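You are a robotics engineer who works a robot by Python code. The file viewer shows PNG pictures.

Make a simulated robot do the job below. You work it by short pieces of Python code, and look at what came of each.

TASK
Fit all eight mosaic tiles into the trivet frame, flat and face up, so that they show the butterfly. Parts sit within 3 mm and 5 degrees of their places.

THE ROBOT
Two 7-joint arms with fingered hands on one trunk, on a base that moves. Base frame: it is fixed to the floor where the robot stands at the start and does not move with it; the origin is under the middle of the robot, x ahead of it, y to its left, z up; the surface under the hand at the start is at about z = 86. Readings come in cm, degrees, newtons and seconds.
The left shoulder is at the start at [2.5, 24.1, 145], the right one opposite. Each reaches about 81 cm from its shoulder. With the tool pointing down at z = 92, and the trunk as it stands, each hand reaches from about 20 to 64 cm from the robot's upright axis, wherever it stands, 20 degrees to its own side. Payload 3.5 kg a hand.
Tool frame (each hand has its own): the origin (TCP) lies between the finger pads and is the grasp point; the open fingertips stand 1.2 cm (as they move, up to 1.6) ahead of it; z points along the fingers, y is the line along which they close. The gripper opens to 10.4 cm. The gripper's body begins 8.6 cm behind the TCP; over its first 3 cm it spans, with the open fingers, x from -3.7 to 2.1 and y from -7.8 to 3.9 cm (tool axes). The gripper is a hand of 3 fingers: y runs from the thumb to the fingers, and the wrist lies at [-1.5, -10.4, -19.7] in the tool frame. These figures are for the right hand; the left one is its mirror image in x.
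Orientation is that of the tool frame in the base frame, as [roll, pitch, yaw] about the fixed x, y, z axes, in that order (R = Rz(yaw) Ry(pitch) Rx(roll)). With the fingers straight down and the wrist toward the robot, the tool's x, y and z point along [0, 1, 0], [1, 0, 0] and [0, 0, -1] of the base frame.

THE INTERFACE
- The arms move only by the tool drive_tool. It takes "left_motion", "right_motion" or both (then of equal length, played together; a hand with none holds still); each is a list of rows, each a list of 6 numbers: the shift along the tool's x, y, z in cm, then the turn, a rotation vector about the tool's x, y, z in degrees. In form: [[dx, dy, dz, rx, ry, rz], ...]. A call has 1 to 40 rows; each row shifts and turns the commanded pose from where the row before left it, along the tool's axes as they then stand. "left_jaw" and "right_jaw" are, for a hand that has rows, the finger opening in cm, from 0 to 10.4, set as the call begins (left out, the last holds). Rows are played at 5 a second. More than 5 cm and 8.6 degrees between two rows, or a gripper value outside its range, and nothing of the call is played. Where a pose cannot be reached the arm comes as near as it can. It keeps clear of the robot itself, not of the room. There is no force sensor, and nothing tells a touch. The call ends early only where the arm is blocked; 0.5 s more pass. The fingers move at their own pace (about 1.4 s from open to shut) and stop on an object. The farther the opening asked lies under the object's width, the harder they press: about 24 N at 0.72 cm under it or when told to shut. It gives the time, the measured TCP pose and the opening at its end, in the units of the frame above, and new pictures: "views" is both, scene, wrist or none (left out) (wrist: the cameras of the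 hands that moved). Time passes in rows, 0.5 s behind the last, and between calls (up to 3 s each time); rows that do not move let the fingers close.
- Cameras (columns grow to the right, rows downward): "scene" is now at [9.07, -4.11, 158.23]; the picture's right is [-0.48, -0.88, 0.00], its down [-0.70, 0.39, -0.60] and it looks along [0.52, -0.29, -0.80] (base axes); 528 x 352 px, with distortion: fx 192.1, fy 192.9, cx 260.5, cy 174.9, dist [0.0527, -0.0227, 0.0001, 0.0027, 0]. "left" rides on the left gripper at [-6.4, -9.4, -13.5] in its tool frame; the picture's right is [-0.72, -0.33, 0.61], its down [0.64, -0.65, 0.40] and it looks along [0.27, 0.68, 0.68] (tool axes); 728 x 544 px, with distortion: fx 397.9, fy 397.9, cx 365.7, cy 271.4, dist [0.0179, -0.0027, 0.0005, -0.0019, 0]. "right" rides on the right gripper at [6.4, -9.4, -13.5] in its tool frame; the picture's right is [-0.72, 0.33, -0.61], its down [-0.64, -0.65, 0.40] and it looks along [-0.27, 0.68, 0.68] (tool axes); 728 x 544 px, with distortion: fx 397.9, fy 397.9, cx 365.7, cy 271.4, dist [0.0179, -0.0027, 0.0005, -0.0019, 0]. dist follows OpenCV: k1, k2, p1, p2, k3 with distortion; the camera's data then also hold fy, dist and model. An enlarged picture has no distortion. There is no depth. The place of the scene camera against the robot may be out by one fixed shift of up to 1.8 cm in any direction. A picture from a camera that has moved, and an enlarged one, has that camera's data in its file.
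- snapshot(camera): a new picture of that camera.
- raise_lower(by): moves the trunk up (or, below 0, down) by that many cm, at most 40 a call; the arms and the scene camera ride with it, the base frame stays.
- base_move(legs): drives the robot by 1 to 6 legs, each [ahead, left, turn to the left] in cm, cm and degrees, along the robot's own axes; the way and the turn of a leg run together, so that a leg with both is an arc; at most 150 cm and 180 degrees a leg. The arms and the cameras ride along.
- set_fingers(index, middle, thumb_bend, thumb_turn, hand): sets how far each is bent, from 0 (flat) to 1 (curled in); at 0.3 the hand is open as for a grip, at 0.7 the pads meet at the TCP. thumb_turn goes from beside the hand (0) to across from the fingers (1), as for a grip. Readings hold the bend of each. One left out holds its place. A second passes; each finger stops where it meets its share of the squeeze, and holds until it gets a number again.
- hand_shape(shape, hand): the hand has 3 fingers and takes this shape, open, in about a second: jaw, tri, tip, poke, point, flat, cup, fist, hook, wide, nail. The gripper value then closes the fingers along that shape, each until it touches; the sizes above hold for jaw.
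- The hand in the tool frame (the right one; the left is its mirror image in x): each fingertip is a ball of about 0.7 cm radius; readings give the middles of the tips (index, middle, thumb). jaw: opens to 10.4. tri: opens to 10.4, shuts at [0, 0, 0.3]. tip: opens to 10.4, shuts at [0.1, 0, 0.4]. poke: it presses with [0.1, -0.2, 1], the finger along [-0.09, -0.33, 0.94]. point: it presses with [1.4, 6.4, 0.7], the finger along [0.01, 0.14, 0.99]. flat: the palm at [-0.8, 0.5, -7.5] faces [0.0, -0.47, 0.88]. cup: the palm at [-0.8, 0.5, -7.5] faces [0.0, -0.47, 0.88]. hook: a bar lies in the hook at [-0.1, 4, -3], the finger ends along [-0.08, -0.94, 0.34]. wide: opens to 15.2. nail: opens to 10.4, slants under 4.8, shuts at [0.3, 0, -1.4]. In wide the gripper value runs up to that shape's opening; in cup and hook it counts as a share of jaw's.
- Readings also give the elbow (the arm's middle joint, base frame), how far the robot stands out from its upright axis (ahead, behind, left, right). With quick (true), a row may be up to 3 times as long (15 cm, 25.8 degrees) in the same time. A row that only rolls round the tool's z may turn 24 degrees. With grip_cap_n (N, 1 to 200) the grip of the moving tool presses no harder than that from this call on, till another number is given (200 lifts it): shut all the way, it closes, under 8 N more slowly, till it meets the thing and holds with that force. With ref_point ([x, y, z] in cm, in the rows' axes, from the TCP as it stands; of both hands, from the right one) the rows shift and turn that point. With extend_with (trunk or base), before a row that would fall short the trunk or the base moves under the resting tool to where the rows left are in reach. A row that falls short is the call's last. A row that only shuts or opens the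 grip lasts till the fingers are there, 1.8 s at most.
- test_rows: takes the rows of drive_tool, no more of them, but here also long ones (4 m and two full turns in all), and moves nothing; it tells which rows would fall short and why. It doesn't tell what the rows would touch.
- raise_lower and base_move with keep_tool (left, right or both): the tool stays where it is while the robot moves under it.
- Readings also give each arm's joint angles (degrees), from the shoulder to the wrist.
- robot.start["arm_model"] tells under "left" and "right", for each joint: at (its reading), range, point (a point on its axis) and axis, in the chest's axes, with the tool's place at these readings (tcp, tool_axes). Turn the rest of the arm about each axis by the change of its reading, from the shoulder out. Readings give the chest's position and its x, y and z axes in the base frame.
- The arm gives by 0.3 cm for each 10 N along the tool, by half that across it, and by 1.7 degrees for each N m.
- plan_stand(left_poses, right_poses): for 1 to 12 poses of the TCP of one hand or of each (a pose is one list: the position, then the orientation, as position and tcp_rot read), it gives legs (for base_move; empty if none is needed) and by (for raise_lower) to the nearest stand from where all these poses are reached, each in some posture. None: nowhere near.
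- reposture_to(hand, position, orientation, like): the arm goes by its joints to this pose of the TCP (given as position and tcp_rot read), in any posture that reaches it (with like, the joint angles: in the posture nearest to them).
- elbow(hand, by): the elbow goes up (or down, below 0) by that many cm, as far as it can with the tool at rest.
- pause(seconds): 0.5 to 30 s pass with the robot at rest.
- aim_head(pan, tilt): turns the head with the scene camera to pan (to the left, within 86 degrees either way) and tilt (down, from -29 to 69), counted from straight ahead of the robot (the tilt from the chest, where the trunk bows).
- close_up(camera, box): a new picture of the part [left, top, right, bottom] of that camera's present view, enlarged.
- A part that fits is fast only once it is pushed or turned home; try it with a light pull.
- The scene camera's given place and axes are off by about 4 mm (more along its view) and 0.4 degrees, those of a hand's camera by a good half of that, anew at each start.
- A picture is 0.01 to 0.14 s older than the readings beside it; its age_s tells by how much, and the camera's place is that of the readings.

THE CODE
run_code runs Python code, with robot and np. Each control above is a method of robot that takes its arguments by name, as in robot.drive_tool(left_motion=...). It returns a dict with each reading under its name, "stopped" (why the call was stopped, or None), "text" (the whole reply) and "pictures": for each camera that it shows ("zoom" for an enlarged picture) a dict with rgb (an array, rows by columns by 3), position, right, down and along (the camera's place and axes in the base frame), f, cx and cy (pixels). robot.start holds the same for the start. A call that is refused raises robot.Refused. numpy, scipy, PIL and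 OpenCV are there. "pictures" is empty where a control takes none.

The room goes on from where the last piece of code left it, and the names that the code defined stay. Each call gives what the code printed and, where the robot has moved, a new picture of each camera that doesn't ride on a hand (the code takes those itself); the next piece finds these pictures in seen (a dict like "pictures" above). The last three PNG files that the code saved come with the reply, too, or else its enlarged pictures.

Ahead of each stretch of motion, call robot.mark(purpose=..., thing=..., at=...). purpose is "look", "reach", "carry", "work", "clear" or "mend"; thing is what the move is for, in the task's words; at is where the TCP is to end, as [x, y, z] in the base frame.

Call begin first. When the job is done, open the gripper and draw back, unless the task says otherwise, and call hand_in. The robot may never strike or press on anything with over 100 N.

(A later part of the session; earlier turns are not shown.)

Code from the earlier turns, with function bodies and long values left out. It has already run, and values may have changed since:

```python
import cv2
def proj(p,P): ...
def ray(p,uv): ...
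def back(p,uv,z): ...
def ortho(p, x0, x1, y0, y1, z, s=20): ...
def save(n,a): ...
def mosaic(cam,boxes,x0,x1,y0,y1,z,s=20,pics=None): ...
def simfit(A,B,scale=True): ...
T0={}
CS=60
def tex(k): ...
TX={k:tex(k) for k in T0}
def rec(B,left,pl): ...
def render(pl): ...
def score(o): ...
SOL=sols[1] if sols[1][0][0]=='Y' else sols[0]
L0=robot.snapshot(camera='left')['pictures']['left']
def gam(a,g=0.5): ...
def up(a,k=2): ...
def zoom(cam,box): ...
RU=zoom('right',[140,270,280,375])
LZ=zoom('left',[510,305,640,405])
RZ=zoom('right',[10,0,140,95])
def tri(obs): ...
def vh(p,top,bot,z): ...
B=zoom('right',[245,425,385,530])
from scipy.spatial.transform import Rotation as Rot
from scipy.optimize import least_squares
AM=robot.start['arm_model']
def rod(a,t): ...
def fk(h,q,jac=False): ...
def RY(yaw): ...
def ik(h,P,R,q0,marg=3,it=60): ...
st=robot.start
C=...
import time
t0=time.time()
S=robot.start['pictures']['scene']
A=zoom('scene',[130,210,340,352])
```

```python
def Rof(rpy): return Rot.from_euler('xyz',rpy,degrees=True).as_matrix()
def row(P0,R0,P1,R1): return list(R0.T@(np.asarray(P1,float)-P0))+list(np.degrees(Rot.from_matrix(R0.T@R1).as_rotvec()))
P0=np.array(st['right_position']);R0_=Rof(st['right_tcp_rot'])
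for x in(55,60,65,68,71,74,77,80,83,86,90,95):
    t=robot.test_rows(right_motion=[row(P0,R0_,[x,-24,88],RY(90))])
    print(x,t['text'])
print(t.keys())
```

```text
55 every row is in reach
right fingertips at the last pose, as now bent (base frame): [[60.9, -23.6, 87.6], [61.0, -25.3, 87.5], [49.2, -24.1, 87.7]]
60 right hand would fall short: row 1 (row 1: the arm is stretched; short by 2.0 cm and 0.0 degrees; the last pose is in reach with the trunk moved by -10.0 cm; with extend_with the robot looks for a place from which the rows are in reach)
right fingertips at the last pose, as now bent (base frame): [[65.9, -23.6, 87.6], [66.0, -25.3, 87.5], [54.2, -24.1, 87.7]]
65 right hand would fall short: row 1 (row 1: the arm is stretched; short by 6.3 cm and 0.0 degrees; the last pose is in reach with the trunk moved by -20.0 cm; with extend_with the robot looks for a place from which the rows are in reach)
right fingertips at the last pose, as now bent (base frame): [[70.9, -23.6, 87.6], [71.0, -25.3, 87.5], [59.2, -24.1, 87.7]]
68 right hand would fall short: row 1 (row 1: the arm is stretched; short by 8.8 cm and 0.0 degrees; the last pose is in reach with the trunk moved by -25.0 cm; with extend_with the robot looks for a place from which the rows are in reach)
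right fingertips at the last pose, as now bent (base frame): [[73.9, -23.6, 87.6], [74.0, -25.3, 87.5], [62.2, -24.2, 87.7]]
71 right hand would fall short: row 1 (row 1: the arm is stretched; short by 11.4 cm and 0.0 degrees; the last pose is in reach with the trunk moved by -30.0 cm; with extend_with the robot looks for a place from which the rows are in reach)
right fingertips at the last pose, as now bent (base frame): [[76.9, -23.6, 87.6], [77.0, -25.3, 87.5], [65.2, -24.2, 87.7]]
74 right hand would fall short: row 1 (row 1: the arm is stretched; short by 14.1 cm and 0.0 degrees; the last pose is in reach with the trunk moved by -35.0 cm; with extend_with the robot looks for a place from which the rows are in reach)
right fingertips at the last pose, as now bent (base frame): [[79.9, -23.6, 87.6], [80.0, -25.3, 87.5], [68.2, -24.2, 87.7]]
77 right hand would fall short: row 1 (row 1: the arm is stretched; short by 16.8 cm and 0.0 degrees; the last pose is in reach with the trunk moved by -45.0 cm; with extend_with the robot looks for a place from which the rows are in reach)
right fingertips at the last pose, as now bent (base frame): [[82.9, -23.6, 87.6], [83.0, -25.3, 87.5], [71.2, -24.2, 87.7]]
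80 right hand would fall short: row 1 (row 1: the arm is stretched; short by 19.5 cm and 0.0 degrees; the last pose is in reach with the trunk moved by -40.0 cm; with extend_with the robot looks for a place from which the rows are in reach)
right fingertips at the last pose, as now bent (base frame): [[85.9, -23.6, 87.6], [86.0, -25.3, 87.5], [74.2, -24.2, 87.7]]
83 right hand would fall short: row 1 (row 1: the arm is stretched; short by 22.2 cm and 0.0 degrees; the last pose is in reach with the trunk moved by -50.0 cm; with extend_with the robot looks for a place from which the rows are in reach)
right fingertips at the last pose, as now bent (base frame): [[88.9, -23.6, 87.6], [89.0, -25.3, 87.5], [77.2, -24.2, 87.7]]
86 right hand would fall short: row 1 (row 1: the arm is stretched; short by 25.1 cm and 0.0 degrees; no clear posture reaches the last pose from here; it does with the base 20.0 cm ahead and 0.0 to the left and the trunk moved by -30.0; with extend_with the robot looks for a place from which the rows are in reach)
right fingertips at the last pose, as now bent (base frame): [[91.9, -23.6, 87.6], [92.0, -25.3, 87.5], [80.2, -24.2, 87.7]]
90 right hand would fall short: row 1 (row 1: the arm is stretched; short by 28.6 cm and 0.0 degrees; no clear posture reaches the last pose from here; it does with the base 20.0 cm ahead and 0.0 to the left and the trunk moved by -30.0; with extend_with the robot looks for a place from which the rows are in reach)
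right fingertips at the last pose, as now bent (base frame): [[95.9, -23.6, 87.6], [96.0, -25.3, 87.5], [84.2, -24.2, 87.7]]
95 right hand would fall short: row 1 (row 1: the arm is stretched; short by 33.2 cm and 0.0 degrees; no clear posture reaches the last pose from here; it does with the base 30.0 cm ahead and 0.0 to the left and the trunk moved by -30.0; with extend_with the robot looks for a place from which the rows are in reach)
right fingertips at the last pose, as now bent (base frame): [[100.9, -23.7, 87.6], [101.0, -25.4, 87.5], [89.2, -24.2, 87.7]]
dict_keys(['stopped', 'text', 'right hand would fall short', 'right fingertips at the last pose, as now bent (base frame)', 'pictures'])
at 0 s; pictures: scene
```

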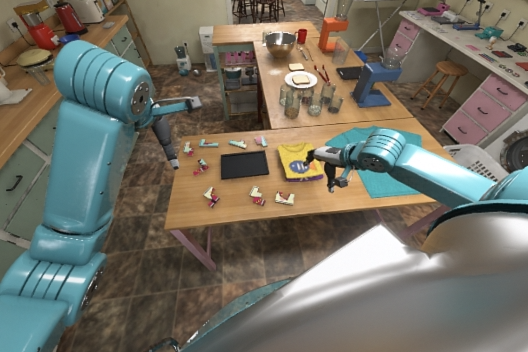

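```python
A0=np.radians(-22.4);en=np.array([np.cos(A0),np.sin(A0)]);eu=np.array([np.sin(A0),-np.cos(A0)])
for u in(15,40):
  for n in(80,85,90,95,100,105,110,120,135):
    p=en*n+eu*u
    t=robot.plan_stand(right_poses=[[p[0],p[1],88,180,0,67.6]])
    if t.get('legs'):
        l=np.array(t['legs'][0][:2]);print(u,n,t['legs'],t['by'],'n,u=',(l@en).round(1),(l@eu).round(1))
    else: print(u,n,t['text'])
```

```text
15 80 [[7.5, 0.0, 0.0]] -30.0 n,u= 6.9 -2.9
15 85 [[15.0, 0.0, 0.0]] -30.0 n,u= 13.9 -5.7
15 90 [[15.0, -7.5, 0.0]] -30.0 n,u= 16.7 1.2
15 95 [[22.5, -7.5, 0.0]] -30.0 n,u= 23.7 -1.6
15 100 [[30.0, -15.0, 0.0]] -20.0 n,u= 33.5 2.4
15 105 [[22.5, -15.0, 0.0], [0.0, 0.0, 15.0]] -30.0 n,u= 26.5 5.3
15 110 [[22.5, -30.0, 0.0], [0.0, 0.0, 60.0]] -20.0 n,u= 32.2 19.2
15 120 [[112.5, -37.5, 0.0]] 0.0 n,u= 118.3 -8.2
15 135 [[112.5, -37.5, 0.0]] 0.0 n,u= 118.3 -8.2
40 80 [[15.0, -7.5, 0.0]] -20.0 n,u= 16.7 1.2
40 85 [[15.0, -15.0, 0.0]] -20.0 n,u= 19.6 8.2
40 90 [[15.0, -15.0, 0.0]] -30.0 n,u= 19.6 8.2
40 95 [[22.5, -22.5, 0.0]] -20.0 n,u= 29.4 12.2
40 100 [[22.5, -30.0, 0.0]] -20.0 n,u= 32.2 19.2
40 105 [[22.5, -30.0, 0.0], [0.0, 0.0, 15.0]] -20.0 n,u= 32.2 19.2
40 110 [[22.5, -30.0, 0.0], [0.0, 0.0, 30.0]] -20.0 n,u= 32.2 19.2
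40 120 [[112.5, -37.5, 0.0]] -10.0 n,u= 118.3 -8.2
40 135 [[112.5, -37.5, 0.0]] -10.0 n,u= 118.3 -8.2
at 0 s; pictures: scene
```

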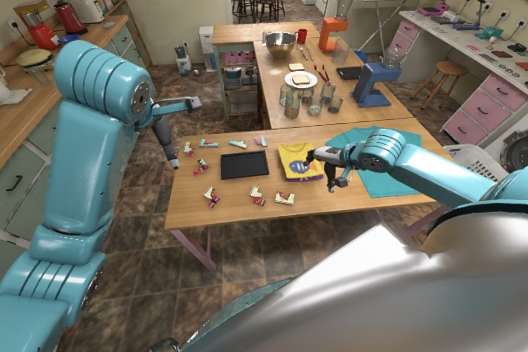

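```python
GRID=["YPPPLLLL","YPPVVVNL","YYWZZVNN","YWWZUVUN","WWZZUUUN"]
CELLS={k:[(c,r_) for r_ in range(5) for c in range(8) if GRID[r_][c]==k] for k in 'YPLVNWZU'}
PITCH=2.5
def g2l(X,Y): return np.stack([(np.asarray(X,float)-4)*PITCH,(2.5-np.asarray(Y,float))*PITCH],-1)   # frame-centred, a right, b away
def R2(a): a=np.radians(a);return np.array([[np.cos(a),-np.sin(a)],[np.sin(a),np.cos(a)]])
POSE={}
for k,q,r0,c0 in SOL:
    M=TX[k][1];idx=np.arange(M.size).reshape(M.shape);ir=np.rot90(idx,q);Mr=np.rot90(M,q)
    A=[];B=[]
    for (j,i) in np.argwhere(Mr):
        j0,i0=divmod(ir[j,i],M.shape[1]);z=T0[k]['m']*(i0+.5+1j*(j0+.5))+T0[k]['t']
        B.append([98-(z.imag+.5)/20+.7,8-(z.real+.5)/20]);A.append(g2l(c0+i+.5,r0+j+.5));assert GRID[r0+j][c0+i]==k
    m,t,res=simfit(A,B,False);POSE[k]=np.array([t.real,t.imag,np.degrees(np.angle(m))])
FR=np.array([66.3,-25.0,-111.1])
print({k:v.round(1) for k,v in POSE.items()})
# grasps: (X,Y, direction thumb->fingers in grid as angle in a,b axes, width in cells)
GR={'W':[(2,3.45,0,2),(1.5,4,-90,2)],
'Y':[(.5,1.55,180,1),(1,2.4,180,2),(.5,1.2,0,1)],
'Z':[(3.5,3.5,90,3),(3.5,3.5,-90,3),(3.5,3.6,0,1),(3.5,3.4,180,1)],
'V':[(4.5,1.6,0,3),(5.4,2.5,90,3),(4.4,1.5,90,1),(5.5,2.6,0,1),(4.2,1.5,-90,1),(5.5,2.8,180,1)],
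'P':[(2.2,1,90,2),(2.2,1,-90,2),(2.5,.6,180,3),(2,1.4,180,2)],
'U':[(5.5,4.1,0,3),(5.5,4.1,180,3),(5.5,4.5,-90,1)],
'N':[(7.5,3.45,0,1),(7,2.7,0,2),(7,2.4,180,2),(7.5,3.8,180,1)],
'L':[(6.2,.5,90,1),(6.1,.5,-90,1)]}
def gpose(pose,g): return np.r_[pose[:2]+R2(pose[2])@g2l(g[0],g[1]),pose[2]+g[2]+90]
def wrap(a): return (a+180)%360-180
# reach tables: for the right arm, yaw interval continuous from nominal, on a grid of chest-frame x,y
import itertools
def yawrange(P,h='right'):
    q0=st['right_joint angles'];best=None
    for y0 in(100,120,80):
        q,e,_=ik(h,P,RY(y0),q0,marg=8,it=100)
        if e<.1:break
    else: return (np.nan,np.nan)
    rng=[]
    for sg in(-1,1):
        qq=q.copy();yw=y0
        while abs(yw-y0)<230:
            q2,e,_=ik(h,P,RY(yw+10*sg),qq,marg=8,it=25)
            if e>.1 or q2[3]<20:break
            qq=q2;yw+=10*sg
        rng.append(yw-90)
    return tuple(rng)
t0=time.time();XS=np.arange(20,66,5);YS=np.arange(-45,21,5);TAB={}
for dz in(-38,):
    TAB[dz]=np.array([[yawrange(np.array([x,y,dz],float)) for y in YS] for x in XS])
    print('    ',' '.join('%9d'%y for y in YS))
    for x,r_ in zip(XS,TAB[dz]): print('%4d'%x,' '.join('%4.0f:%4.0f'%tuple(v) for v in r_))
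print(time.time()-t0)
```

```text
{'Y': array([ 84.1, -36.6, -52.3]), 'W': array([ 41.2, -20.6, 130.7]), 'P': array([ 72.4, -36. , 169.6]), 'Z': array([ 53.6,  -5.9, 118.9]), 'V': array([  76. ,   -6. , -171.1]), 'L': array([ 88.4, -22.3,  59. ]), 'U': array([  46. ,  -32.5, -130.5]), 'N': array([ 84.5, -11.9,  64.3])}
           -45       -40       -35       -30       -25       -20       -15       -10        -5         0         5        10        15        20
  20  -20: 200   10: 230   30: 250  nan: nan  nan: nan  nan: nan  nan: nan  nan: nan  -50: -10  -40:  30  -20: 230  -10: 190   10: 160   30: 130
  25 -130: 190  -10: 220   20: 110  nan: nan  nan: nan  nan: nan  nan: nan  nan: nan  -40:  10  -30: 240  -20: 220  -10: 180    0: 160   30: 130
  30 -140: 180 -110:  80  -10: 220   10: 230   30: 250  nan: nan  nan: nan  -50: 240  -40: 240  -30: 240  -20: 210  -10: 170    0: 150   30: 120
  35 -220: 170 -120: 190 -100: 200  -90: 210  -80: 230  -70: 230  -60: 240  -50: 240  -40: 240  -30: 230  -20: 180  -20: 150    0: 130   30: 110
  40 -210: 160 -130: 170 -100: 190  -90: 200  -80: 210  -70: 210  -60: 220  -50: 220  -40: 220  -40: 180  -30: 150  -30: 130    0: 110   30:  90
  45 -160:  90 -170: 120 -120: 160 -100: 180  -80: 190  -70: 190  -60: 190  -60: 160  -50: 150  -40: 140  -50: 120  -20: 110   10:  90  nan: nan
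  50 -130:  60 -130:  80 -140:  90 -140: 110 -100: 110  -80: 120  -70: 120  -70: 120  -60: 110  -60: 110  -30: 100  -10:  90   20:  70  nan: nan
  55 -100:  40 -100:  50 -110:  70 -100:  70 -100:  80  -90:  90  -90:  90  -80:  90  -60:  80  -40:  80  -20:  70   10:  60  nan: nan  nan: nan
  60  -70:  10  -80:  30  -80:  40  -80:  50  -70:  60  -70:  60  -60:  60  -50:  60  -40:  60  -20:  50   10:  30  nan: nan  nan: nan  nan: nan
  65  nan: nan  -40: -10  -40:  10  -50:  20  -40:  20  -40:  30  -30:  30  -20:  20   10:  10  nan: nan  nan: nan  nan: nan  nan: nan  nan: nan
14.10447072982788
at 0 s; pictures: none, as the robot has not moved
```

```python
from scipy.interpolate import RegularGridInterpolator as RGI
tb=TAB[-38].copy()
for i in range(3):
    for j in range(len(YS)):
        if YS[j]<=0 and (np.isnan(tb[i,j,0]) or tb[i,j,1]<120 or tb[i,j,0]>-25): tb[i,j]=[-40,200]
tb[np.isnan(tb[...,0])]=[60,-60]
FI=RGI((XS,YS),tb,bounds_error=False,fill_value=None)
def marg(h,stand,gp,yaw):
    p=R2(-stand[2])@(gp-stand[:2]);p[0]-=.5;yr=yaw-stand[2]-90
    if h=='left':p[1]=-p[1];yr=-yr
    if p[0]<24 or p[0]>65 or p[1]<-46 or p[1]>20: return -99
    lo,hi=FI(p)[0];return min(yr-lo,hi-yr,175-yr)
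def best(h,stand,k,flip=False,gs=None):
    out=[]
    F=FR+[0,0,180*flip]
    for gi,g in enumerate(GR[k]):
        if gs is not None and gi not in gs: continue
        a=gpose(POSE[k],g);b=gpose(F,g)
        for ya in (wrap(a[2]-stand[2]-90)+stand[2]+90+360*np.array([-1,0,1])):
            if abs(ya-stand[2]-90)>230:continue
            ma=marg(h,stand,a[:2],ya)
            d=wrap(b[2]-a[2])
            for dd in({d,d-360*np.sign(d)} if abs(d)>150 else {d}):
                out.append((round(min(ma,marg(h,stand,b[:2],ya+dd))),gi,round(ya-stand[2]-90),round(ya+dd-stand[2]-90)))
    return max(out)
res=[]
t0=time.time()
for n in(22,25,28):
  for u in range(-5,26,5):
    for hd in(-30,-15,0,15,30):
        stand=np.r_[en*n+eu*u,-22.4+hd]
        bl={k:best('left',stand,k) for k in GR};br={k:best('right',stand,k) for k in GR}
        res.append((n,u,hd,bl,br))
print(time.time()-t0)
for name,f in(('left all',lambda r:min(v[0] for v in r[3].values())),('left far',lambda r:min(r[3][k][0] for k in 'YPNLV')),('both',lambda r:min(max(r[3][k][0],r[4][k][0]) for k in GR)),('both far',lambda r:min(max(r[3][k][0],r[4][k][0]) for k in 'YPNL'))):
    print(name)
    for r_ in sorted(res,key=f,reverse=True)[:3]: print(f(r_),r_[:4], r_[4] if 'both' in name else '')
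```

```text
2.8922746181488037
left all
-57 (25, -5, -15, {'W': (-17, 0, -192, -74), 'Y': (57, 2, -15, -74), 'Z': (36, 0, -114, 16), 'V': (46, 2, -44, 16), 'P': (-35, 0, -63, 16), 'U': (69, 0, -93, -74), 'N': (32, 1, 102, -74), 'L': (-57, 1, 6, -164)}) 
-58 (22, 0, -15, {'W': (-17, 0, -192, -74), 'Y': (47, 2, -15, -74), 'Z': (44, 0, -114, 16), 'V': (51, 2, -44, 16), 'P': (-28, 2, 27, 106), 'U': (82, 0, -93, -74), 'N': (19, 1, 102, -74), 'L': (-58, 1, 6, -164)}) 
-61 (25, 15, 0, {'W': (-32, 0, -207, -89), 'Y': (28, 2, -30, -89), 'Z': (46, 0, -129, 1), 'V': (63, 2, -59, 1), 'P': (-7, 2, 12, 91), 'U': (67, 0, -108, -89), 'N': (-3, 1, 87, -89), 'L': (-61, 1, -9, -179)}) 
left far
-17 (28, 0, -15, {'W': (-99, 0, -192, -74), 'Y': (81, 2, -15, -74), 'Z': (-99, 3, -24, 106), 'V': (42, 2, -44, 16), 'P': (8, 0, -63, 16), 'U': (82, 0, -93, -74), 'N': (59, 1, 102, -74), 'L': (-17, 1, 6, -164)}) 
-32 (28, 15, 0, {'W': (-99, 0, -207, -89), 'Y': (46, 2, -30, -89), 'Z': (46, 0, -129, 1), 'V': (61, 2, -59, 1), 'P': (-6, 0, -78, 1), 'U': (-99, 2, -198, -179), 'N': (13, 1, 87, -89), 'L': (-32, 1, -9, -179)}) 
-37 (28, -5, -15, {'W': (-17, 0, -192, -74), 'Y': (74, 2, -15, -74), 'Z': (-99, 3, -24, 106), 'V': (41, 3, -134, -74), 'P': (-3, 0, -63, 16), 'U': (71, 0, -93, -74), 'N': (38, 1, 102, -74), 'L': (-37, 1, 6, -164)}) 
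both
-57 (25, -5, -15, {'W': (-17, 0, -192, -74), 'Y': (57, 2, -15, -74), 'Z': (36, 0, -114, 16), 'V': (46, 2, -44, 16), 'P': (-35, 0, -63, 16), 'U': (69, 0, -93, -74), 'N': (32, 1, 102, -74), 'L': (-57, 1, 6, -164)}) {'W': (-79, 1, 78, 196), 'Y': (-118, 2, -15, -74), 'Z': (-42, 3, -24, 106), 'V': (-99, 5, 46, 106), 'P': (-24, 2, 27, 106), 'U': (37, 1, 87, 106), 'N': (-99, 3, -78, 106), 'L': (-99, 0, 186, 16)}
-58 (22, 0, -15, {'W': (-17, 0, -192, -74), 'Y': (47, 2, -15, -74), 'Z': (44, 0, -114, 16), 'V': (51, 2, -44, 16), 'P': (-28, 2, 27, 106), 'U': (82, 0, -93, -74), 'N': (19, 1, 102, -74), 'L': (-58, 1, 6, -164)}) {'W': (-126, 1, 78, 196), 'Y': (-99, 2, -15, -74), 'Z': (-99, 3, -24, 106), 'V': (-99, 5, 46, 106), 'P': (-99, 3, 27, 106), 'U': (10, 1, 87, 106), 'N': (-99, 3, -78, 106), 'L': (-99, 0, 186, 16)}
-61 (25, 15, 0, {'W': (-32, 0, -207, -89), 'Y': (28, 2, -30, -89), 'Z': (46, 0, -129, 1), 'V': (63, 2, -59, 1), 'P': (-7, 2, 12, 91), 'U': (67, 0, -108, -89), 'N': (-3, 1, 87, -89), 'L': (-61, 1, -9, -179)}) {'W': (-99, 1, 63, 181), 'Y': (-99, 2, -30, -89), 'Z': (-99, 3, -39, 91), 'V': (-99, 5, 31, 91), 'P': (-99, 3, 12, 91), 'U': (20, 1, 72, 91), 'N': (-99, 3, -93, 91), 'L': (-99, 0, 171, 1)}
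both far
-17 (28, 0, -15, {'W': (-99, 0, -192, -74), 'Y': (81, 2, -15, -74), 'Z': (-99, 3, -24, 106), 'V': (42, 2, -44, 16), 'P': (8, 0, -63, 16), 'U': (82, 0, -93, -74), 'N': (59, 1, 102, -74), 'L': (-17, 1, 6, -164)}) {'W': (-79, 1, 78, 196), 'Y': (-99, 2, -15, -74), 'Z': (-99, 3, -24, 106), 'V': (-99, 5, 46, 106), 'P': (-47, 3, 27, 106), 'U': (41, 1, 87, 106), 'N': (-99, 3, -78, 106), 'L': (-99, 1, 6, 196)}
-29 (28, 0, 15, {'W': (-99, 0, -222, -104), 'Y': (-24, 2, -45, -104), 'Z': (31, 0, -144, -14), 'V': (33, 2, -74, -14), 'P': (-99, 3, -3, 76), 'U': (-99, 2, -213, -194), 'N': (-19, 1, 72, -104), 'L': (-113, 1, -24, -194)}) {'W': (-99, 1, 48, 166), 'Y': (-48, 1, 135, 76), 'Z': (9, 1, 36, 166), 'V': (32, 5, 16, 76), 'P': (71, 3, -3, 76), 'U': (-99, 2, 147, 166), 'N': (-132, 1, 72, 256), 'L': (-29, 1, -24, 166)}
-32 (28, 15, 0, {'W': (-99, 0, -207, -89), 'Y': (46, 2, -30, -89), 'Z': (46, 0, -129, 1), 'V': (61, 2, -59, 1), 'P': (-6, 0, -78, 1), 'U': (-99, 2, -198, -179), 'N': (13, 1, 87, -89), 'L': (-32, 1, -9, -179)}) {'W': (-99, 1, 63, 181), 'Y': (-99, 2, -30, -89), 'Z': (-99, 3, -39, 91), 'V': (-99, 5, 31, 91), 'P': (-99, 3, 12, 91), 'U': (-99, 2, 162, 181), 'N': (-99, 3, -93, 91), 'L': (-99, 1, -9, 181)}
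at 0 s; pictures: none, as the robot has not moved
```

```python
GR['L']+=[(7.5,1.4,0,1)]
GR['W']+=[(2.5,3,90,2),(1,4.5,180,2)]
GR['P']+=[(2,1.5,0,2)]
res=[]
for n in(16,19,22,25,27,29):
  for u in range(-6,26,3):
    for hd in(-20,-10,0,10,20):
        stand=np.r_[en*n+eu*u,-22.4+hd]
        bl={k:best('left',stand,k) for k in GR};br={k:best('right',stand,k) for k in GR}
        res.append((n,u,hd,bl,br))
for name,f in(('left all',lambda r:min(v[0] for v in r[3].values())),('left far',lambda r:min(r[3][k][0] for k in 'YPNLV')),('left near',lambda r:min(r[3][k][0] for k in 'WZUV')),('right near',lambda r:min(r[4][k][0] for k in 'WZU')),('both',lambda r:min(max(r[3][k][0],r[4][k][0]) for k in GR)),('both far',lambda r:min(max(r[3][k][0],r[4][k][0]) for k in 'YPNL'))):
    print(name)
    for r_ in sorted(res,key=f,reverse=True)[:4]: print(f(r_),r_[:4], r_[4] if 'left' not in name else '')
```

```text
left all
-12 (25, 3, -10, {'W': (52, 2, -107, 11), 'Y': (53, 2, -20, -79), 'Z': (47, 0, -119, 11), 'V': (51, 2, -49, 11), 'P': (-12, 0, -68, 11), 'U': (77, 0, -98, -79), 'N': (23, 1, 97, -79), 'L': (0, 2, 91, -79)}) 
-17 (22, 6, -10, {'W': (59, 2, -107, 11), 'Y': (38, 2, -20, -79), 'Z': (53, 0, -119, 11), 'V': (58, 2, -49, 11), 'P': (-17, 2, 22, 101), 'U': (77, 0, -98, -79), 'N': (9, 1, 97, -79), 'L': (-15, 2, 91, -79)}) 
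-22 (25, 6, -10, {'W': (-22, 0, -197, -79), 'Y': (54, 2, -20, -79), 'Z': (52, 0, -119, 11), 'V': (51, 2, -49, 11), 'P': (-7, 0, -68, 11), 'U': (77, 0, -98, -79), 'N': (26, 1, 97, -79), 'L': (0, 2, 91, -79)}) 
-22 (27, -3, -10, {'W': (-22, 0, -197, -79), 'Y': (58, 2, -20, -79), 'Z': (34, 0, -119, 11), 'V': (42, 2, -49, 11), 'P': (-19, 0, -68, 11), 'U': (67, 0, -98, -79), 'N': (39, 1, 97, -79), 'L': (0, 2, 91, -79)}) 
left far
27 (29, 0, -20, {'W': (-67, 3, -7, 111), 'Y': (95, 2, -10, -69), 'Z': (-99, 3, -19, 111), 'V': (46, 3, -129, -69), 'P': (27, 0, -58, 21), 'U': (87, 0, -88, -69), 'N': (101, 1, 107, -69), 'L': (43, 2, 101, -69)}) 
19 (29, -3, -20, {'W': (-62, 3, -7, 111), 'Y': (95, 2, -10, -69), 'Z': (-99, 3, -19, 111), 'V': (46, 3, -129, -69), 'P': (19, 0, -58, 21), 'U': (87, 0, -88, -69), 'N': (67, 0, 107, -69), 'L': (35, 2, 101, -69)}) 
12 (29, 6, -10, {'W': (-42, 3, -17, 101), 'Y': (77, 2, -20, -79), 'Z': (-99, 3, -29, 101), 'V': (48, 2, -49, 11), 'P': (12, 0, -68, 11), 'U': (-99, 2, -188, -169), 'N': (52, 1, 97, -79), 'L': (21, 2, 91, -79)}) 
11 (29, -6, -20, {'W': (-59, 3, -7, 111), 'Y': (92, 2, -10, -69), 'Z': (-99, 3, -19, 111), 'V': (46, 3, -129, -69), 'P': (11, 0, -58, 21), 'U': (80, 0, -88, -69), 'N': (59, 0, 107, -69), 'L': (36, 2, 101, -69)}) 
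left near
66 (16, 6, -20, {'W': (78, 2, -97, 21), 'Y': (24, 2, -10, -69), 'Z': (66, 0, -109, 21), 'V': (70, 1, -39, 21), 'P': (-99, 4, -148, -69), 'U': (87, 0, -88, -69), 'N': (-99, 3, -73, 111), 'L': (-99, 2, 101, -69)}) 
62 (16, 3, -20, {'W': (74, 2, -97, 21), 'Y': (23, 2, -10, -69), 'Z': (62, 0, -109, 21), 'V': (72, 2, -39, 21), 'P': (-99, 4, -148, -69), 'U': (87, 0, -88, -69), 'N': (-99, 3, -73, 111), 'L': (-74, 1, 11, -159)}) 
61 (19, 6, -20, {'W': (69, 2, -97, 21), 'Y': (42, 2, -10, -69), 'Z': (61, 0, -109, 21), 'V': (73, 2, -39, 21), 'P': (17, 2, 32, 111), 'U': (87, 0, -88, -69), 'N': (-99, 3, -73, 111), 'L': (-99, 2, 101, -69)}) 
57 (16, 0, -20, {'W': (66, 2, -97, 21), 'Y': (22, 2, -10, -69), 'Z': (57, 0, -109, 21), 'V': (67, 2, -39, 21), 'P': (-99, 4, -148, -69), 'U': (80, 0, -88, -69), 'N': (-99, 3, -73, 111), 'L': (-43, 2, 101, -69)}) 
right near
-10 (16, -6, 20, {'W': (-99, 3, -47, 71), 'Y': (-112, 1, 130, 71), 'Z': (-99, 3, -59, 71), 'V': (-99, 5, 11, 71), 'P': (-99, 2, -8, 71), 'U': (-99, 2, 142, 161), 'N': (-99, 3, -113, 71), 'L': (-99, 2, 61, 251)}) {'W': (14, 3, -47, 71), 'Y': (-22, 2, -50, -109), 'Z': (-10, 1, 31, 161), 'V': (63, 5, 11, 71), 'P': (25, 3, -8, 71), 'U': (92, 1, 52, 71), 'N': (-99, 3, -113, 71), 'L': (-99, 2, 61, -109)}
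-11 (25, -6, 0, {'W': (39, 2, -117, 1), 'Y': (12, 2, -30, -89), 'Z': (39, 0, -129, 1), 'V': (38, 2, -59, 1), 'P': (-72, 3, 12, 91), 'U': (-99, 2, -198, -179), 'N': (-7, 1, 87, -89), 'L': (-39, 2, 81, -89)}) {'W': (19, 3, -27, 91), 'Y': (-52, 2, -30, -89), 'Z': (-11, 1, 51, 181), 'V': (15, 5, 31, 91), 'P': (28, 3, 12, 91), 'U': (84, 1, 72, 91), 'N': (-99, 3, -93, 91), 'L': (-69, 1, -9, 181)}
-13 (16, -6, 0, {'W': (40, 2, -117, 1), 'Y': (-99, 2, -30, -89), 'Z': (37, 0, -129, 1), 'V': (9, 2, -59, 1), 'P': (-99, 4, -168, -89), 'U': (-99, 2, -198, -179), 'N': (-99, 1, 87, -89), 'L': (-99, 0, 171, 1)}) {'W': (16, 3, -27, 91), 'Y': (-99, 2, -30, -89), 'Z': (-13, 3, -39, 91), 'V': (-39, 5, 31, 91), 'P': (-99, 4, -168, -89), 'U': (22, 1, 72, 91), 'N': (-99, 3, -93, 91), 'L': (-99, 2, 81, -89)}
-17 (16, -6, 10, {'W': (13, 2, -127, -9), 'Y': (-99, 2, -40, -99), 'Z': (6, 0, -139, -9), 'V': (-37, 1, -69, -9), 'P': (-99, 4, -178, -99), 'U': (-99, 0, -118, -99), 'N': (-99, 3, -103, 81), 'L': (-99, 2, 71, 261)}) {'W': (23, 3, -37, 81), 'Y': (-99, 2, -40, -99), 'Z': (-17, 3, -49, 81), 'V': (30, 5, 21, 81), 'P': (-99, 4, -178, -99), 'U': (62, 1, 62, 81), 'N': (-99, 3, -103, 81), 'L': (-99, 2, 71, -99)}
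both
0 (27, -3, -10, {'W': (-22, 0, -197, -79), 'Y': (58, 2, -20, -79), 'Z': (34, 0, -119, 11), 'V': (42, 2, -49, 11), 'P': (-19, 0, -68, 11), 'U': (67, 0, -98, -79), 'N': (39, 1, 97, -79), 'L': (0, 2, 91, -79)}) {'W': (14, 3, -17, 101), 'Y': (-97, 2, -20, -79), 'Z': (-44, 3, -29, 101), 'V': (-99, 5, 41, 101), 'P': (2, 3, 22, 101), 'U': (68, 1, 82, 101), 'N': (-99, 3, -83, 101), 'L': (-99, 2, 91, -79)}
-5 (27, -6, -10, {'W': (-22, 0, -197, -79), 'Y': (55, 2, -20, -79), 'Z': (30, 0, -119, 11), 'V': (38, 2, -49, 11), 'P': (-34, 0, -68, 11), 'U': (51, 0, -98, -79), 'N': (34, 1, 97, -79), 'L': (-5, 2, 91, -79)}) {'W': (20, 3, -17, 101), 'Y': (-77, 2, -20, -79), 'Z': (-28, 3, -29, 101), 'V': (-99, 5, 41, 101), 'P': (10, 3, 22, 101), 'U': (74, 1, 82, 101), 'N': (-99, 3, -83, 101), 'L': (-99, 2, 91, -79)}
-8 (25, -3, -10, {'W': (45, 2, -107, 11), 'Y': (46, 2, -20, -79), 'Z': (39, 0, -119, 11), 'V': (47, 2, -49, 11), 'P': (-34, 2, 22, 101), 'U': (65, 0, -98, -79), 'N': (26, 1, 97, -79), 'L': (-8, 2, 91, -79)}) {'W': (13, 3, -17, 101), 'Y': (-104, 2, -20, -79), 'Z': (-45, 3, -29, 101), 'V': (-99, 5, 41, 101), 'P': (-8, 3, 22, 101), 'U': (52, 1, 82, 101), 'N': (-99, 3, -83, 101), 'L': (-99, 2, 91, -79)}
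-12 (25, 3, -10, {'W': (52, 2, -107, 11), 'Y': (53, 2, -20, -79), 'Z': (47, 0, -119, 11), 'V': (51, 2, -49, 11), 'P': (-12, 0, -68, 11), 'U': (77, 0, -98, -79), 'N': (23, 1, 97, -79), 'L': (0, 2, 91, -79)}) {'W': (1, 3, -17, 101), 'Y': (-99, 2, -20, -79), 'Z': (-99, 3, -29, 101), 'V': (-99, 5, 41, 101), 'P': (-84, 0, -68, 11), 'U': (32, 1, 82, 101), 'N': (-99, 3, -83, 101), 'L': (-99, 2, 91, -79)}
both far
27 (29, 0, -20, {'W': (-67, 3, -7, 111), 'Y': (95, 2, -10, -69), 'Z': (-99, 3, -19, 111), 'V': (46, 3, -129, -69), 'P': (27, 0, -58, 21), 'U': (87, 0, -88, -69), 'N': (101, 1, 107, -69), 'L': (43, 2, 101, -69)}) {'W': (-99, 3, -7, 111), 'Y': (-99, 2, -10, -69), 'Z': (-99, 3, -19, 111), 'V': (-99, 5, 51, 111), 'P': (-99, 3, 32, 111), 'U': (30, 1, 92, 111), 'N': (-99, 3, -73, 111), 'L': (-99, 2, 101, -69)}
19 (29, -3, -20, {'W': (-62, 3, -7, 111), 'Y': (95, 2, -10, -69), 'Z': (-99, 3, -19, 111), 'V': (46, 3, -129, -69), 'P': (19, 0, -58, 21), 'U': (87, 0, -88, -69), 'N': (67, 0, 107, -69), 'L': (35, 2, 101, -69)}) {'W': (12, 3, -7, 111), 'Y': (-99, 2, -10, -69), 'Z': (-99, 3, -19, 111), 'V': (-99, 5, 51, 111), 'P': (-17, 3, 32, 111), 'U': (39, 1, 92, 111), 'N': (-99, 3, -73, 111), 'L': (-99, 2, 101, -69)}
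12 (29, 6, -10, {'W': (-42, 3, -17, 101), 'Y': (77, 2, -20, -79), 'Z': (-99, 3, -29, 101), 'V': (48, 2, -49, 11), 'P': (12, 0, -68, 11), 'U': (-99, 2, -188, -169), 'N': (52, 1, 97, -79), 'L': (21, 2, 91, -79)}) {'W': (-99, 3, -17, 101), 'Y': (-99, 2, -20, -79), 'Z': (-99, 3, -29, 101), 'V': (-99, 5, 41, 101), 'P': (-99, 3, 22, 101), 'U': (-99, 2, 172, 191), 'N': (-99, 3, -83, 101), 'L': (-99, 2, 91, -79)}
11 (29, -6, -20, {'W': (-59, 3, -7, 111), 'Y': (92, 2, -10, -69), 'Z': (-99, 3, -19, 111), 'V': (46, 3, -129, -69), 'P': (11, 0, -58, 21), 'U': (80, 0, -88, -69), 'N': (59, 0, 107, -69), 'L': (36, 2, 101, -69)}) {'W': (21, 3, -7, 111), 'Y': (-99, 2, -10, -69), 'Z': (-99, 3, -19, 111), 'V': (-99, 5, 51, 111), 'P': (-16, 3, 32, 111), 'U': (49, 1, 92, 111), 'N': (-99, 3, -73, 111), 'L': (-99, 2, 101, -69)}
at 0 s; pictures: none, as the robot has not moved
```

```python
res=[]
for n in(20,22,24,26,28):
  for u in range(-3,16,3):
    for hd in(-50,-45,-40,-35,-30,-25,-20,-15):
        stand=np.r_[en*n+eu*u,-22.4+hd]
        res.append((n,u,hd,{k:best('left',stand,k) for k in GR}))
for name,f in(('left all',lambda r:min(v[0] for v in r[3].values())),('left far',lambda r:min(r[3][k][0] for k in 'PNL')),('left near',lambda r:min(r[3][k][0] for k in 'WZUVY'))):
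    print(name)
    for r_ in sorted(res,key=f,reverse=True)[:6]: print(f(r_),r_[:4])
```

```text
left all
-16 (24, 0, -15, {'W': (49, 2, -102, 16), 'Y': (57, 2, -15, -74), 'Z': (43, 0, -114, 16), 'V': (47, 2, -44, 16), 'P': (-16, 0, -63, 16), 'U': (82, 0, -93, -74), 'N': (31, 1, 102, -74), 'L': (1, 2, 96, -74)})
-24 (22, -3, -20, {'W': (47, 2, -97, 21), 'Y': (56, 2, -10, -69), 'Z': (41, 0, -109, 21), 'V': (47, 2, -39, 21), 'P': (-24, 0, -58, 21), 'U': (87, 0, -88, -69), 'N': (32, 1, 107, -69), 'L': (-5, 2, 101, -69)})
-26 (24, -3, -15, {'W': (43, 2, -102, 16), 'Y': (54, 2, -15, -74), 'Z': (40, 0, -114, 16), 'V': (49, 2, -44, 16), 'P': (-26, 0, -63, 16), 'U': (76, 0, -93, -74), 'N': (26, 1, 102, -74), 'L': (0, 2, 96, -74)})
-28 (22, 0, -15, {'W': (50, 2, -102, 16), 'Y': (47, 2, -15, -74), 'Z': (44, 0, -114, 16), 'V': (51, 2, -44, 16), 'P': (-28, 2, 27, 106), 'U': (82, 0, -93, -74), 'N': (19, 1, 102, -74), 'L': (-9, 2, 96, -74)})
-33 (22, -3, -15, {'W': (44, 2, -102, 16), 'Y': (42, 2, -15, -74), 'Z': (43, 0, -114, 16), 'V': (53, 2, -44, 16), 'P': (-33, 2, 27, 106), 'U': (72, 0, -93, -74), 'N': (14, 1, 102, -74), 'L': (-11, 2, 96, -74)})
-99 (20, -3, -50, {'W': (18, 0, -157, -39), 'Y': (-99, 2, 20, -39), 'Z': (-99, 3, 11, 141), 'V': (-99, 5, 81, 141), 'P': (37, 0, -28, 51), 'U': (108, 0, -58, -39), 'N': (-99, 3, -43, 141), 'L': (-99, 2, 131, -39)})
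left far
21 (28, 0, -20, {'W': (-60, 3, -7, 111), 'Y': (89, 2, -10, -69), 'Z': (-99, 3, -19, 111), 'V': (46, 3, -129, -69), 'P': (21, 0, -58, 21), 'U': (87, 0, -88, -69), 'N': (93, 1, 107, -69), 'L': (35, 2, 101, -69)})
16 (28, 3, -15, {'W': (-49, 3, -12, 106), 'Y': (80, 2, -15, -74), 'Z': (-99, 3, -24, 106), 'V': (45, 2, -44, 16), 'P': (16, 0, -63, 16), 'U': (-99, 2, -183, -164), 'N': (59, 1, 102, -74), 'L': (23, 2, 96, -74)})
14 (28, -3, -20, {'W': (-56, 3, -7, 111), 'Y': (88, 2, -10, -69), 'Z': (-99, 3, -19, 111), 'V': (46, 3, -129, -69), 'P': (14, 0, -58, 21), 'U': (87, 0, -88, -69), 'N': (64, 1, 107, -69), 'L': (31, 2, 101, -69)})
8 (28, 0, -15, {'W': (-47, 3, -12, 106), 'Y': (81, 2, -15, -74), 'Z': (-99, 3, -24, 106), 'V': (42, 2, -44, 16), 'P': (8, 0, -63, 16), 'U': (82, 0, -93, -74), 'N': (59, 1, 102, -74), 'L': (24, 2, 96, -74)})
5 (26, 3, -15, {'W': (-17, 0, -192, -74), 'Y': (68, 2, -15, -74), 'Z': (-99, 3, -24, 106), 'V': (46, 2, -44, 16), 'P': (5, 0, -63, 16), 'U': (82, 0, -93, -74), 'N': (46, 1, 102, -74), 'L': (12, 2, 96, -74)})
4 (26, -3, -20, {'W': (44, 2, -97, 21), 'Y': (76, 2, -10, -69), 'Z': (-99, 3, -19, 111), 'V': (46, 3, -129, -69), 'P': (4, 0, -58, 21), 'U': (87, 0, -88, -69), 'N': (57, 1, 107, -69), 'L': (18, 2, 101, -69)})
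left near
50 (22, 3, -15, {'W': (55, 2, -102, 16), 'Y': (50, 2, -15, -74), 'Z': (50, 0, -114, 16), 'V': (54, 2, -44, 16), 'P': (-20, 2, 27, 106), 'U': (82, 0, -93, -74), 'N': (-99, 3, -78, 106), 'L': (-8, 2, 96, -74)})
47 (20, 0, -20, {'W': (54, 2, -97, 21), 'Y': (47, 2, -10, -69), 'Z': (48, 0, -109, 21), 'V': (56, 2, -39, 21), 'P': (-14, 2, 32, 111), 'U': (87, 0, -88, -69), 'N': (-99, 3, -73, 111), 'L': (-11, 2, 101, -69)})
47 (20, 6, -20, {'W': (67, 2, -97, 21), 'Y': (47, 2, -10, -69), 'Z': (60, 0, -109, 21), 'V': (67, 2, -39, 21), 'P': (9, 2, 32, 111), 'U': (87, 0, -88, -69), 'N': (-99, 3, -73, 111), 'L': (-99, 2, 101, -69)})
47 (22, 0, -20, {'W': (52, 2, -97, 21), 'Y': (56, 2, -10, -69), 'Z': (47, 0, -109, 21), 'V': (51, 2, -39, 21), 'P': (-13, 0, -58, 21), 'U': (87, 0, -88, -69), 'N': (-99, 3, -73, 111), 'L': (0, 2, 101, -69)})
47 (22, 6, -15, {'W': (61, 2, -102, 16), 'Y': (47, 2, -15, -74), 'Z': (56, 0, -114, 16), 'V': (59, 2, -44, 16), 'P': (-11, 2, 27, 106), 'U': (82, 0, -93, -74), 'N': (-99, 3, -78, 106), 'L': (-6, 2, 96, -74)})
46 (20, 3, -20, {'W': (60, 2, -97, 21), 'Y': (46, 2, -10, -69), 'Z': (54, 0, -109, 21), 'V': (62, 2, -39, 21), 'P': (0, 2, 32, 111), 'U': (87, 0, -88, -69), 'N': (-99, 3, -73, 111), 'L': (-51, 1, 11, -159)})
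at 0 s; pictures: none, as the robot has not moved
```

```python
robot.mark(purpose='reach',thing='mosaic tiles',at=[52,-43,109])
r=robot.raise_lower(by=-18,keep_tool='right');print(r['text'])
if r['stopped'] is None:
    tgt=en*20+eu*4;th=np.radians(-42.4)
    V=np.array([[np.sin(th),-(1-np.cos(th))],[1-np.cos(th),np.sin(th)]])/th
    leg=np.linalg.solve(V,tgt);print(tgt,leg)
    r=robot.base_move(legs=[[float(leg[0]),float(leg[1]),-42.4]]);print(r['text'])
    save('l.png',robot.snapshot(camera='left')['pictures']['left']['rgb'])
```

```text
clock: 2.1
left_position: [47.32, 0.07, 117.24]
left_tcp_rot: [-180.0, -0.1, 90.1]
left_width: 10.35
left_shape: jaw
left_bend: [0.3, 0.3, 0.3, 0.97]
left_fingertips: [[-0.67, 5.82, 0.3], [1.03, 5.89, 0.35], [-0.09, -5.89, 0.22]]
left_joint angles: [58.2, 0.9, -48.5, 103.9, 16.1, -115.1, 53.8]
left_elbow: [29.42, 22.46, 119.59]
right_position: [32.36, -36.41, 109.64]
right_tcp_rot: [180.0, -0.1, 90.2]
right_width: 10.36
right_shape: jaw
right_bend: [0.3, 0.3, 0.3, 0.97]
right_fingertips: [[0.64, 5.72, 0.32], [-1.14, 5.84, 0.38], [0.02, -5.9, 0.23]]
right_joint angles: [-28.5, 58.9, 30.1, 143.2, 49.9, -76.9, 32.9]
right_elbow: [-1.75, -50.61, 121.46]
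right hand out of reach, approached as far as the arm can: row 1
trunk travel left (down, up): [-44.6, 30.8]
robot x, y, heading: [-0.06, 0.05, 0.1]
stands out: [54.9, 24.0, 30.6, 58.3]
chest position: [1.52, 0.05, 135.23]
chest axes: [[0.9992, 0.0, -0.0405], [0.0, 1.0, 0.0], [0.0405, 0.0, 0.9992]]
head pan, tilt: [-28.8, 53.3]
[ 16.96663917 -11.31959166] [20.37355327 -4.52041359]
clock: 4.9
left_position: [50.89, -44.11, 117.24]
left_tcp_rot: [-180.0, 0.0, 46.4]
left_width: 10.35
left_shape: jaw
left_bend: [0.3, 0.3, 0.3, 0.97]
left_fingertips: [[-0.67, 5.82, 0.3], [1.03, 5.89, 0.35], [-0.09, -5.89, 0.22]]
left_joint angles: [58.1, 0.9, -48.5, 103.9, 16.1, -115.1, 53.8]
left_elbow: [53.57, -15.55, 119.75]
right_position: [14.87, -60.19, 109.37]
right_tcp_rot: [-180.0, -0.1, 46.3]
right_width: 10.36
right_shape: jaw
right_bend: [0.3, 0.3, 0.3, 0.97]
right_fingertips: [[0.64, 5.72, 0.32], [-1.14, 5.84, 0.38], [0.02, -5.9, 0.23]]
right_joint angles: [-28.5, 58.9, 30.0, 143.1, 49.8, -76.8, 32.9]
right_elbow: [-19.28, -46.79, 121.57]
trunk travel left (down, up): [-44.7, 30.7]
robot x, y, heading: [17.02, -11.34, -43.7]
stands out: [54.9, 24.0, 30.6, 58.3]
chest position: [17.87, -12.5, 135.16]
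chest axes: [[0.7221, -0.6906, -0.0406], [0.6912, 0.7227, 0.0003], [0.0291, -0.0283, 0.9992]]
head pan, tilt: [-28.8, 53.3]
at 5 s; pictures: scene, l.png
```

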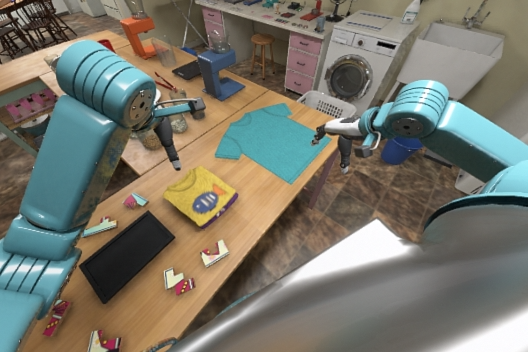

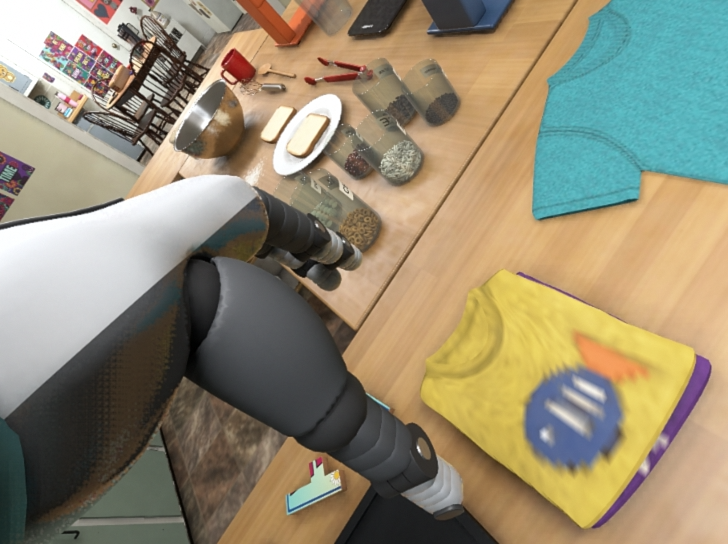

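```python
robot.mark(purpose='reach',thing='mosaic tiles',at=[52,-45,109])
r=robot.raise_lower(by=-8);print(r['text'])
robot.mark(purpose='look',thing='trivet frame',at=r['left_position'])
r=robot.aim_head(pan=30,tilt=52);ST=r
print({k:v for k,v in r['pictures']['scene'].items() if k!='rgb'})
```

```text
clock: 6.4
left_position: [50.96, -44.04, 109.33]
left_tcp_rot: [179.9, 0.0, 46.4]
left_width: 10.35
left_shape: jaw
left_bend: [0.3, 0.3, 0.3, 0.97]
left_fingertips: [[-0.67, 5.82, 0.3], [1.03, 5.89, 0.35], [-0.09, -5.89, 0.22]]
left_joint angles: [64.0, 4.9, -54.4, 107.1, 23.1, -115.0, 61.9]
left_elbow: [56.37, -15.73, 113.26]
right_position: [15.07, -60.47, 100.94]
right_tcp_rot: [-179.1, -0.1, 46.4]
right_width: 10.36
right_shape: jaw
right_bend: [0.3, 0.3, 0.3, 0.97]
right_fingertips: [[0.64, 5.72, 0.32], [-1.14, 5.84, 0.38], [0.02, -5.9, 0.23]]
right_joint angles: [-22.7, 51.0, 29.4, 143.6, 48.7, -82.5, 26.5]
right_elbow: [-17.82, -45.93, 110.42]
trunk travel left (down, up): [-36.7, 38.7]
robot x, y, heading: [17.03, -11.36, -43.7]
stands out: [54.8, 24.0, 31.2, 56.0]
chest position: [18.93, -13.33, 127.51]
chest axes: [[0.7203, -0.6893, -0.0779], [0.6914, 0.7225, -0.0001], [0.0563, -0.0538, 0.997]]
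head pan, tilt: [-28.8, 53.3]
{'position': array([ 28.57, -16.75, 140.86]), 'right': array([-0.2393, -0.971 ,  0.    ]), 'down': array([-0.7657,  0.1887, -0.6149]), 'along': array([ 0.5971, -0.1471, -0.7886]), 'f': 192.1, 'cx': 260.5, 'cy': 174.9, 'fy': 192.9, 'dist': array([ 0.0527, -0.0227,  0.0001,  0.0027,  0.    ]), 'model': 'radial', 'age_s': 0.02}
at 8 s; pictures: scene
```

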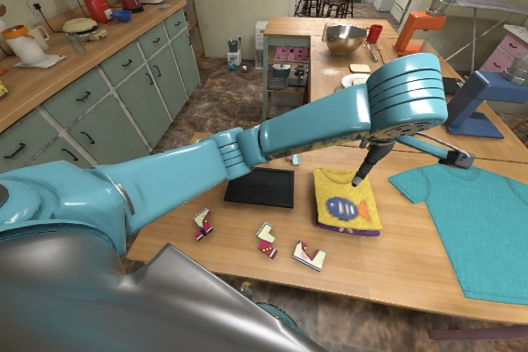

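```python
from scipy.ndimage import gaussian_filter1d,map_coordinates
DELTA=.03;TH=1.2;ZT=86.9
def outline(k,d=None):
    d=DELTA if d is None else d
    cs=set((c,-r_) for c,r_ in CELLS[k]);E={}
    for c,r_ in cs:   # cell spans x c..c+1, y r-1..r
        if (c,r_-1) not in cs:E[(c,r_-1)]=(c+1,r_-1)
        if (c+1,r_) not in cs:E[(c+1,r_-1)]=(c+1,r_)
        if (c,r_+1) not in cs:E[(c+1,r_)]=(c,r_)
        if (c-1,r_) not in cs:E[(c,r_)]=(c,r_-1)
    p=min(E);L=[p]
    while E[L[-1]]!=p:L.append(E[L[-1]])
    L=np.array(L,float);a=L-np.roll(L,1,0);b=np.roll(L,-1,0)-L;kp=(a!=b).any(1)
    V=g2l(L[kp,0],-L[kp,1]);n=lambda e:np.c_[e[:,1],-e[:,0]]
    return V-d*(n(a[kp])+n(b[kp]))
def H(R,t):
    T=np.eye(4);T[:3,:3]=R;T[:3,3]=t;return T
def H2(p,z): return H(Rot.from_euler('z',p[2],degrees=True).as_matrix(),[p[0],p[1],z])
def dH(v): return H(Rot.from_rotvec(np.radians(v[3:6])).as_matrix(),v[:3])
def vec(T): return np.r_[T[:3,3],np.degrees(Rot.from_matrix(T[:3,:3]).as_rotvec())]
def rpy(T): return np.r_[T[:3,3],Rot.from_matrix(T[:3,:3]).as_euler('xyz',degrees=True)]
inv=np.linalg.inv
def camT(p):
    M=np.c_[p['right'],p['down'],p['along']];U,_,Vt=np.linalg.svd(M);return H(U@Vt,p['position'])
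def projc(p,Pc):
    q=dict(p);q.update(position=np.zeros(3),right=np.array([1.,0,0]),down=np.array([0,1.,0]),along=np.array([0,0,1.]));return proj(q,Pc)
def ap(T,P):
    P=np.asarray(P,float)
    if P.shape[-1]==2:P=np.concatenate([P,np.zeros(P.shape[:-1]+(1,))],-1)
    return P@T[:3,:3].T+T[:3,3]
def sample(pics,Pc):
    "colour at camera-frame points, sharpest picture that holds them"
    sh=Pc.shape[:-1];Pc=Pc.reshape(-1,3);n=len(Pc);pad=(-n)%1000;out=np.zeros((n,3),np.float32);ok=np.zeros(n,bool)
    for p in sorted(pics,key=lambda p:p['f']):
        uv=projc(p,Pc);h,w=p['rgb'].shape[:2]
        m=(uv[:,0]>1)&(uv[:,0]<w-2)&(uv[:,1]>1)&(uv[:,1]<h-2)&(Pc[:,2]>1)
        if not m.any():continue
        uv=np.pad(np.where(m[:,None],uv,0),((0,pad),(0,0))).astype(np.float32).reshape(-1,1000,2)
        c=cv2.remap(p['rgb'].astype(np.float32),uv[...,0],uv[...,1],cv2.INTER_LINEAR).reshape(-1,3)[:n]
        out[m]=c[m];ok|=m
    return out.reshape(sh+(3,)),ok.reshape(sh)
def rect(pics,Tco,b,s):
    A,B=np.meshgrid(b[0]+(np.arange(int(round((b[1]-b[0])*s)))+.5)/s,b[3]-(np.arange(int(round((b[3]-b[2])*s)))+.5)/s)
    return sample(pics,ap(Tco,np.stack([A,B],-1)))
TEX=render(SOL).astype(np.float32);TS=24   # px per cm
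def tmpl(k):
    V=outline(k,0);b=[V[:,0].min(),V[:,0].max(),V[:,1].min(),V[:,1].max()]
    c0,c1,r0,r1=[int(round(x)) for x in((b[0]/PITCH+4)*CS,(b[1]/PITCH+4)*CS,(2.5-b[3]/PITCH)*CS,(2.5-b[2]/PITCH)*CS)]
    M=np.kron(np.array([[g==k for g in r_] for r_ in GRID]),np.ones((CS,CS)))[r0:r1,c0:c1].astype(np.uint8)
    return TEX[r0:r1,c0:c1],M,b
def cen(k): return np.mean([g2l(c+.5,r_+.5) for c,r_ in CELLS[k]],0)
def about(k,v):
    c=H(np.eye(3),np.r_[cen(k),0]) if k in CELLS else np.eye(4);return c@dH(v)@inv(c)
def coarse(k,pics,Tco,rng=1.5,angs=np.arange(-4,4.1,1),ring=True):
    t,M,b=tmpl(k);pd=4;t=np.pad(t,((pd,pd),(pd,pd),(0,0)));M=np.pad(M,pd);s=CS/PITCH
    if ring: t=np.where(M[...,None]>0,t,np.float32([160,115,70]));M=cv2.dilate(M,np.ones((7,7),np.uint8))
    n=int(rng*s);m=(n+pd)/s;best=None
    for a in angs:
        T=Tco@about(k,[0,0,0,0,0,a]);I,ok=rect(pics,T,[b[0]-m,b[1]+m,b[2]-m,b[3]+m],s)
        c=np.nan_to_num(cv2.matchTemplate(I,t.astype(np.float32),cv2.TM_CCOEFF_NORMED,mask=np.repeat(M[...,None],3,2).astype(np.float32)),posinf=0,neginf=0)
        j,i=np.unravel_index(c.argmax(),c.shape)
        if best is None or c.max()>best[0]:best=(float(c.max()),T@dH([(i-n)/s,-(j-n)/s,0,0,0,0]))
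    return best
def esamp(V,step=.12,end=.15):
    P=[];N=[];I=[]
    for i,(a,b) in enumerate(zip(V,np.roll(V,-1,0))):
        L=np.linalg.norm(b-a);e=(b-a)/L
        for t in np.linspace(end,L-end,int((L-2*end)/step)+1):P.append(a+t*e);N.append([e[1],-e[0]]);I.append(i)
    return np.array(P),np.array(N),np.array(I)
def findedge(pics,Tco,P,N,w,thr=12,g=1.,sig=None,sign=0):
    fmax=max(p['f'] for p in pics);pxs=np.linalg.norm(ap(Tco,P.mean(0)))/fmax
    ds=min(pxs/2,.01);sig=sig or pxs*.9;n=int((w+4*sig)/ds);ss=np.arange(-n,n+1)*ds;Tn=np.c_[-N[:,1],N[:,0]]
    Q=P[:,None,None]+ss[None,:,None,None]*N[:,None,None]+np.linspace(-.05,.05,5)[None,None,:,None]*Tn[:,None,None]
    C,ok=sample(pics,ap(Tco,Q));C=(255*(C/255)**g).mean(2);ok=ok.all((1,2))
    D=gaussian_filter1d(C,sig/ds,axis=1,order=1)*(sig/ds)*2.5
    G=np.linalg.norm(D,axis=2)/1.7 if sign==0 else sign*D.mean(2)
    pk=(G>=np.roll(G,1,1))&(G>=np.roll(G,-1,1))&(abs(ss)<=w)
    j=np.argmax(G*pk*np.exp(-.5*(ss/w)**2),1);r_=np.arange(len(P));j=np.clip(j,1,len(ss)-2)
    a,b,c=G[r_,j-1],G[r_,j],G[r_,j+1];off=ss[j]+ds*np.clip(.5*(a-c)/np.minimum(a-2*b+c,-1e-9),-1,1)
    ok&=(b>thr)&pk[r_,j]
    return off,ok,b
def toplane(Tco,D):
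    Toc=inv(Tco);o=Toc[:3,3];d=D@Toc[:3,:3].T;return (o-d*(o[2]/d[:,2])[:,None])[:,:2]
def eobs(k,pics,Tco,w,occ=None,**kw):
    P,N,I=esamp(outline(k));off,ok,b=findedge(pics,Tco,P,N,w,**kw)
    if occ is not None: ok&=~occ(ap(Tco,P))
    D=ap(Tco,P+off[:,None]*N);return dict(k=k,D=(D/D[:,2:])[ok],P=P[ok],N=N[ok],I=I[ok],n=len(P))
def eres(o,Tco): return ((toplane(Tco,o['D'])-o['P'])*o['N']).sum(1)
def fit(k,pics,Tco,dof=(0,1,5),ws=(.15,.08,.05),prior=None,occ=None):
    for w in ws:
        o=eobs(k,pics,Tco,w,occ)
        def mk(x):
            v=np.zeros(6);v[list(dof)]=x;return Tco@about(k,v)
        s=least_squares(lambda x:np.r_[eres(o,mk(x)),x*.01 if prior is None else x*prior],np.zeros(len(dof)),loss='cauchy',f_scale=w/5)
        Tco=mk(s.x)
    e=eres(o,Tco);g=abs(e)<.025;o['stat']='%s in %d/%d rms %.4f mean %.4f'%(k,g.sum(),o['n'],np.sqrt((e[g]**2).mean()),e[g].mean())
    return Tco,o
for k,p in(('U',RU),('Z',RZ),('Z',LZ)):
    Tc=camT(p);sc,T=coarse(k,[p],inv(Tc)@H2(POSE[k],ZT));T,o=fit(k,[p],T,dof=range(6),ws=(.15,.08,.05,.05))
    print(round(sc,2),o['stat'],rpy(Tc@T).round(2),ap(Tc@T,cen(k)).round(2))
```

```text
0.94 U in 225/231 rms 0.0063 mean -0.0028 [ 4.6040e+01 -3.2030e+01  8.7080e+01 -1.0000e-02 -2.0000e-02 -1.3088e+02] [ 40.56 -32.25  87.08]
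0.95 Z in 225/232 rms 0.0077 mean -0.0031 [ 5.3940e+01 -5.3300e+00  8.6940e+01 -9.0000e-02  5.5000e-01  1.1843e+02] [56.73 -5.24 86.95]
0.94 Z in 220/232 rms 0.0076 mean -0.0026 [ 53.92  -4.59  86.99  -0.42   0.58 118.6 ] [56.71 -4.49 87.02]
at 8 s; pictures: none, as the robot has not moved
```

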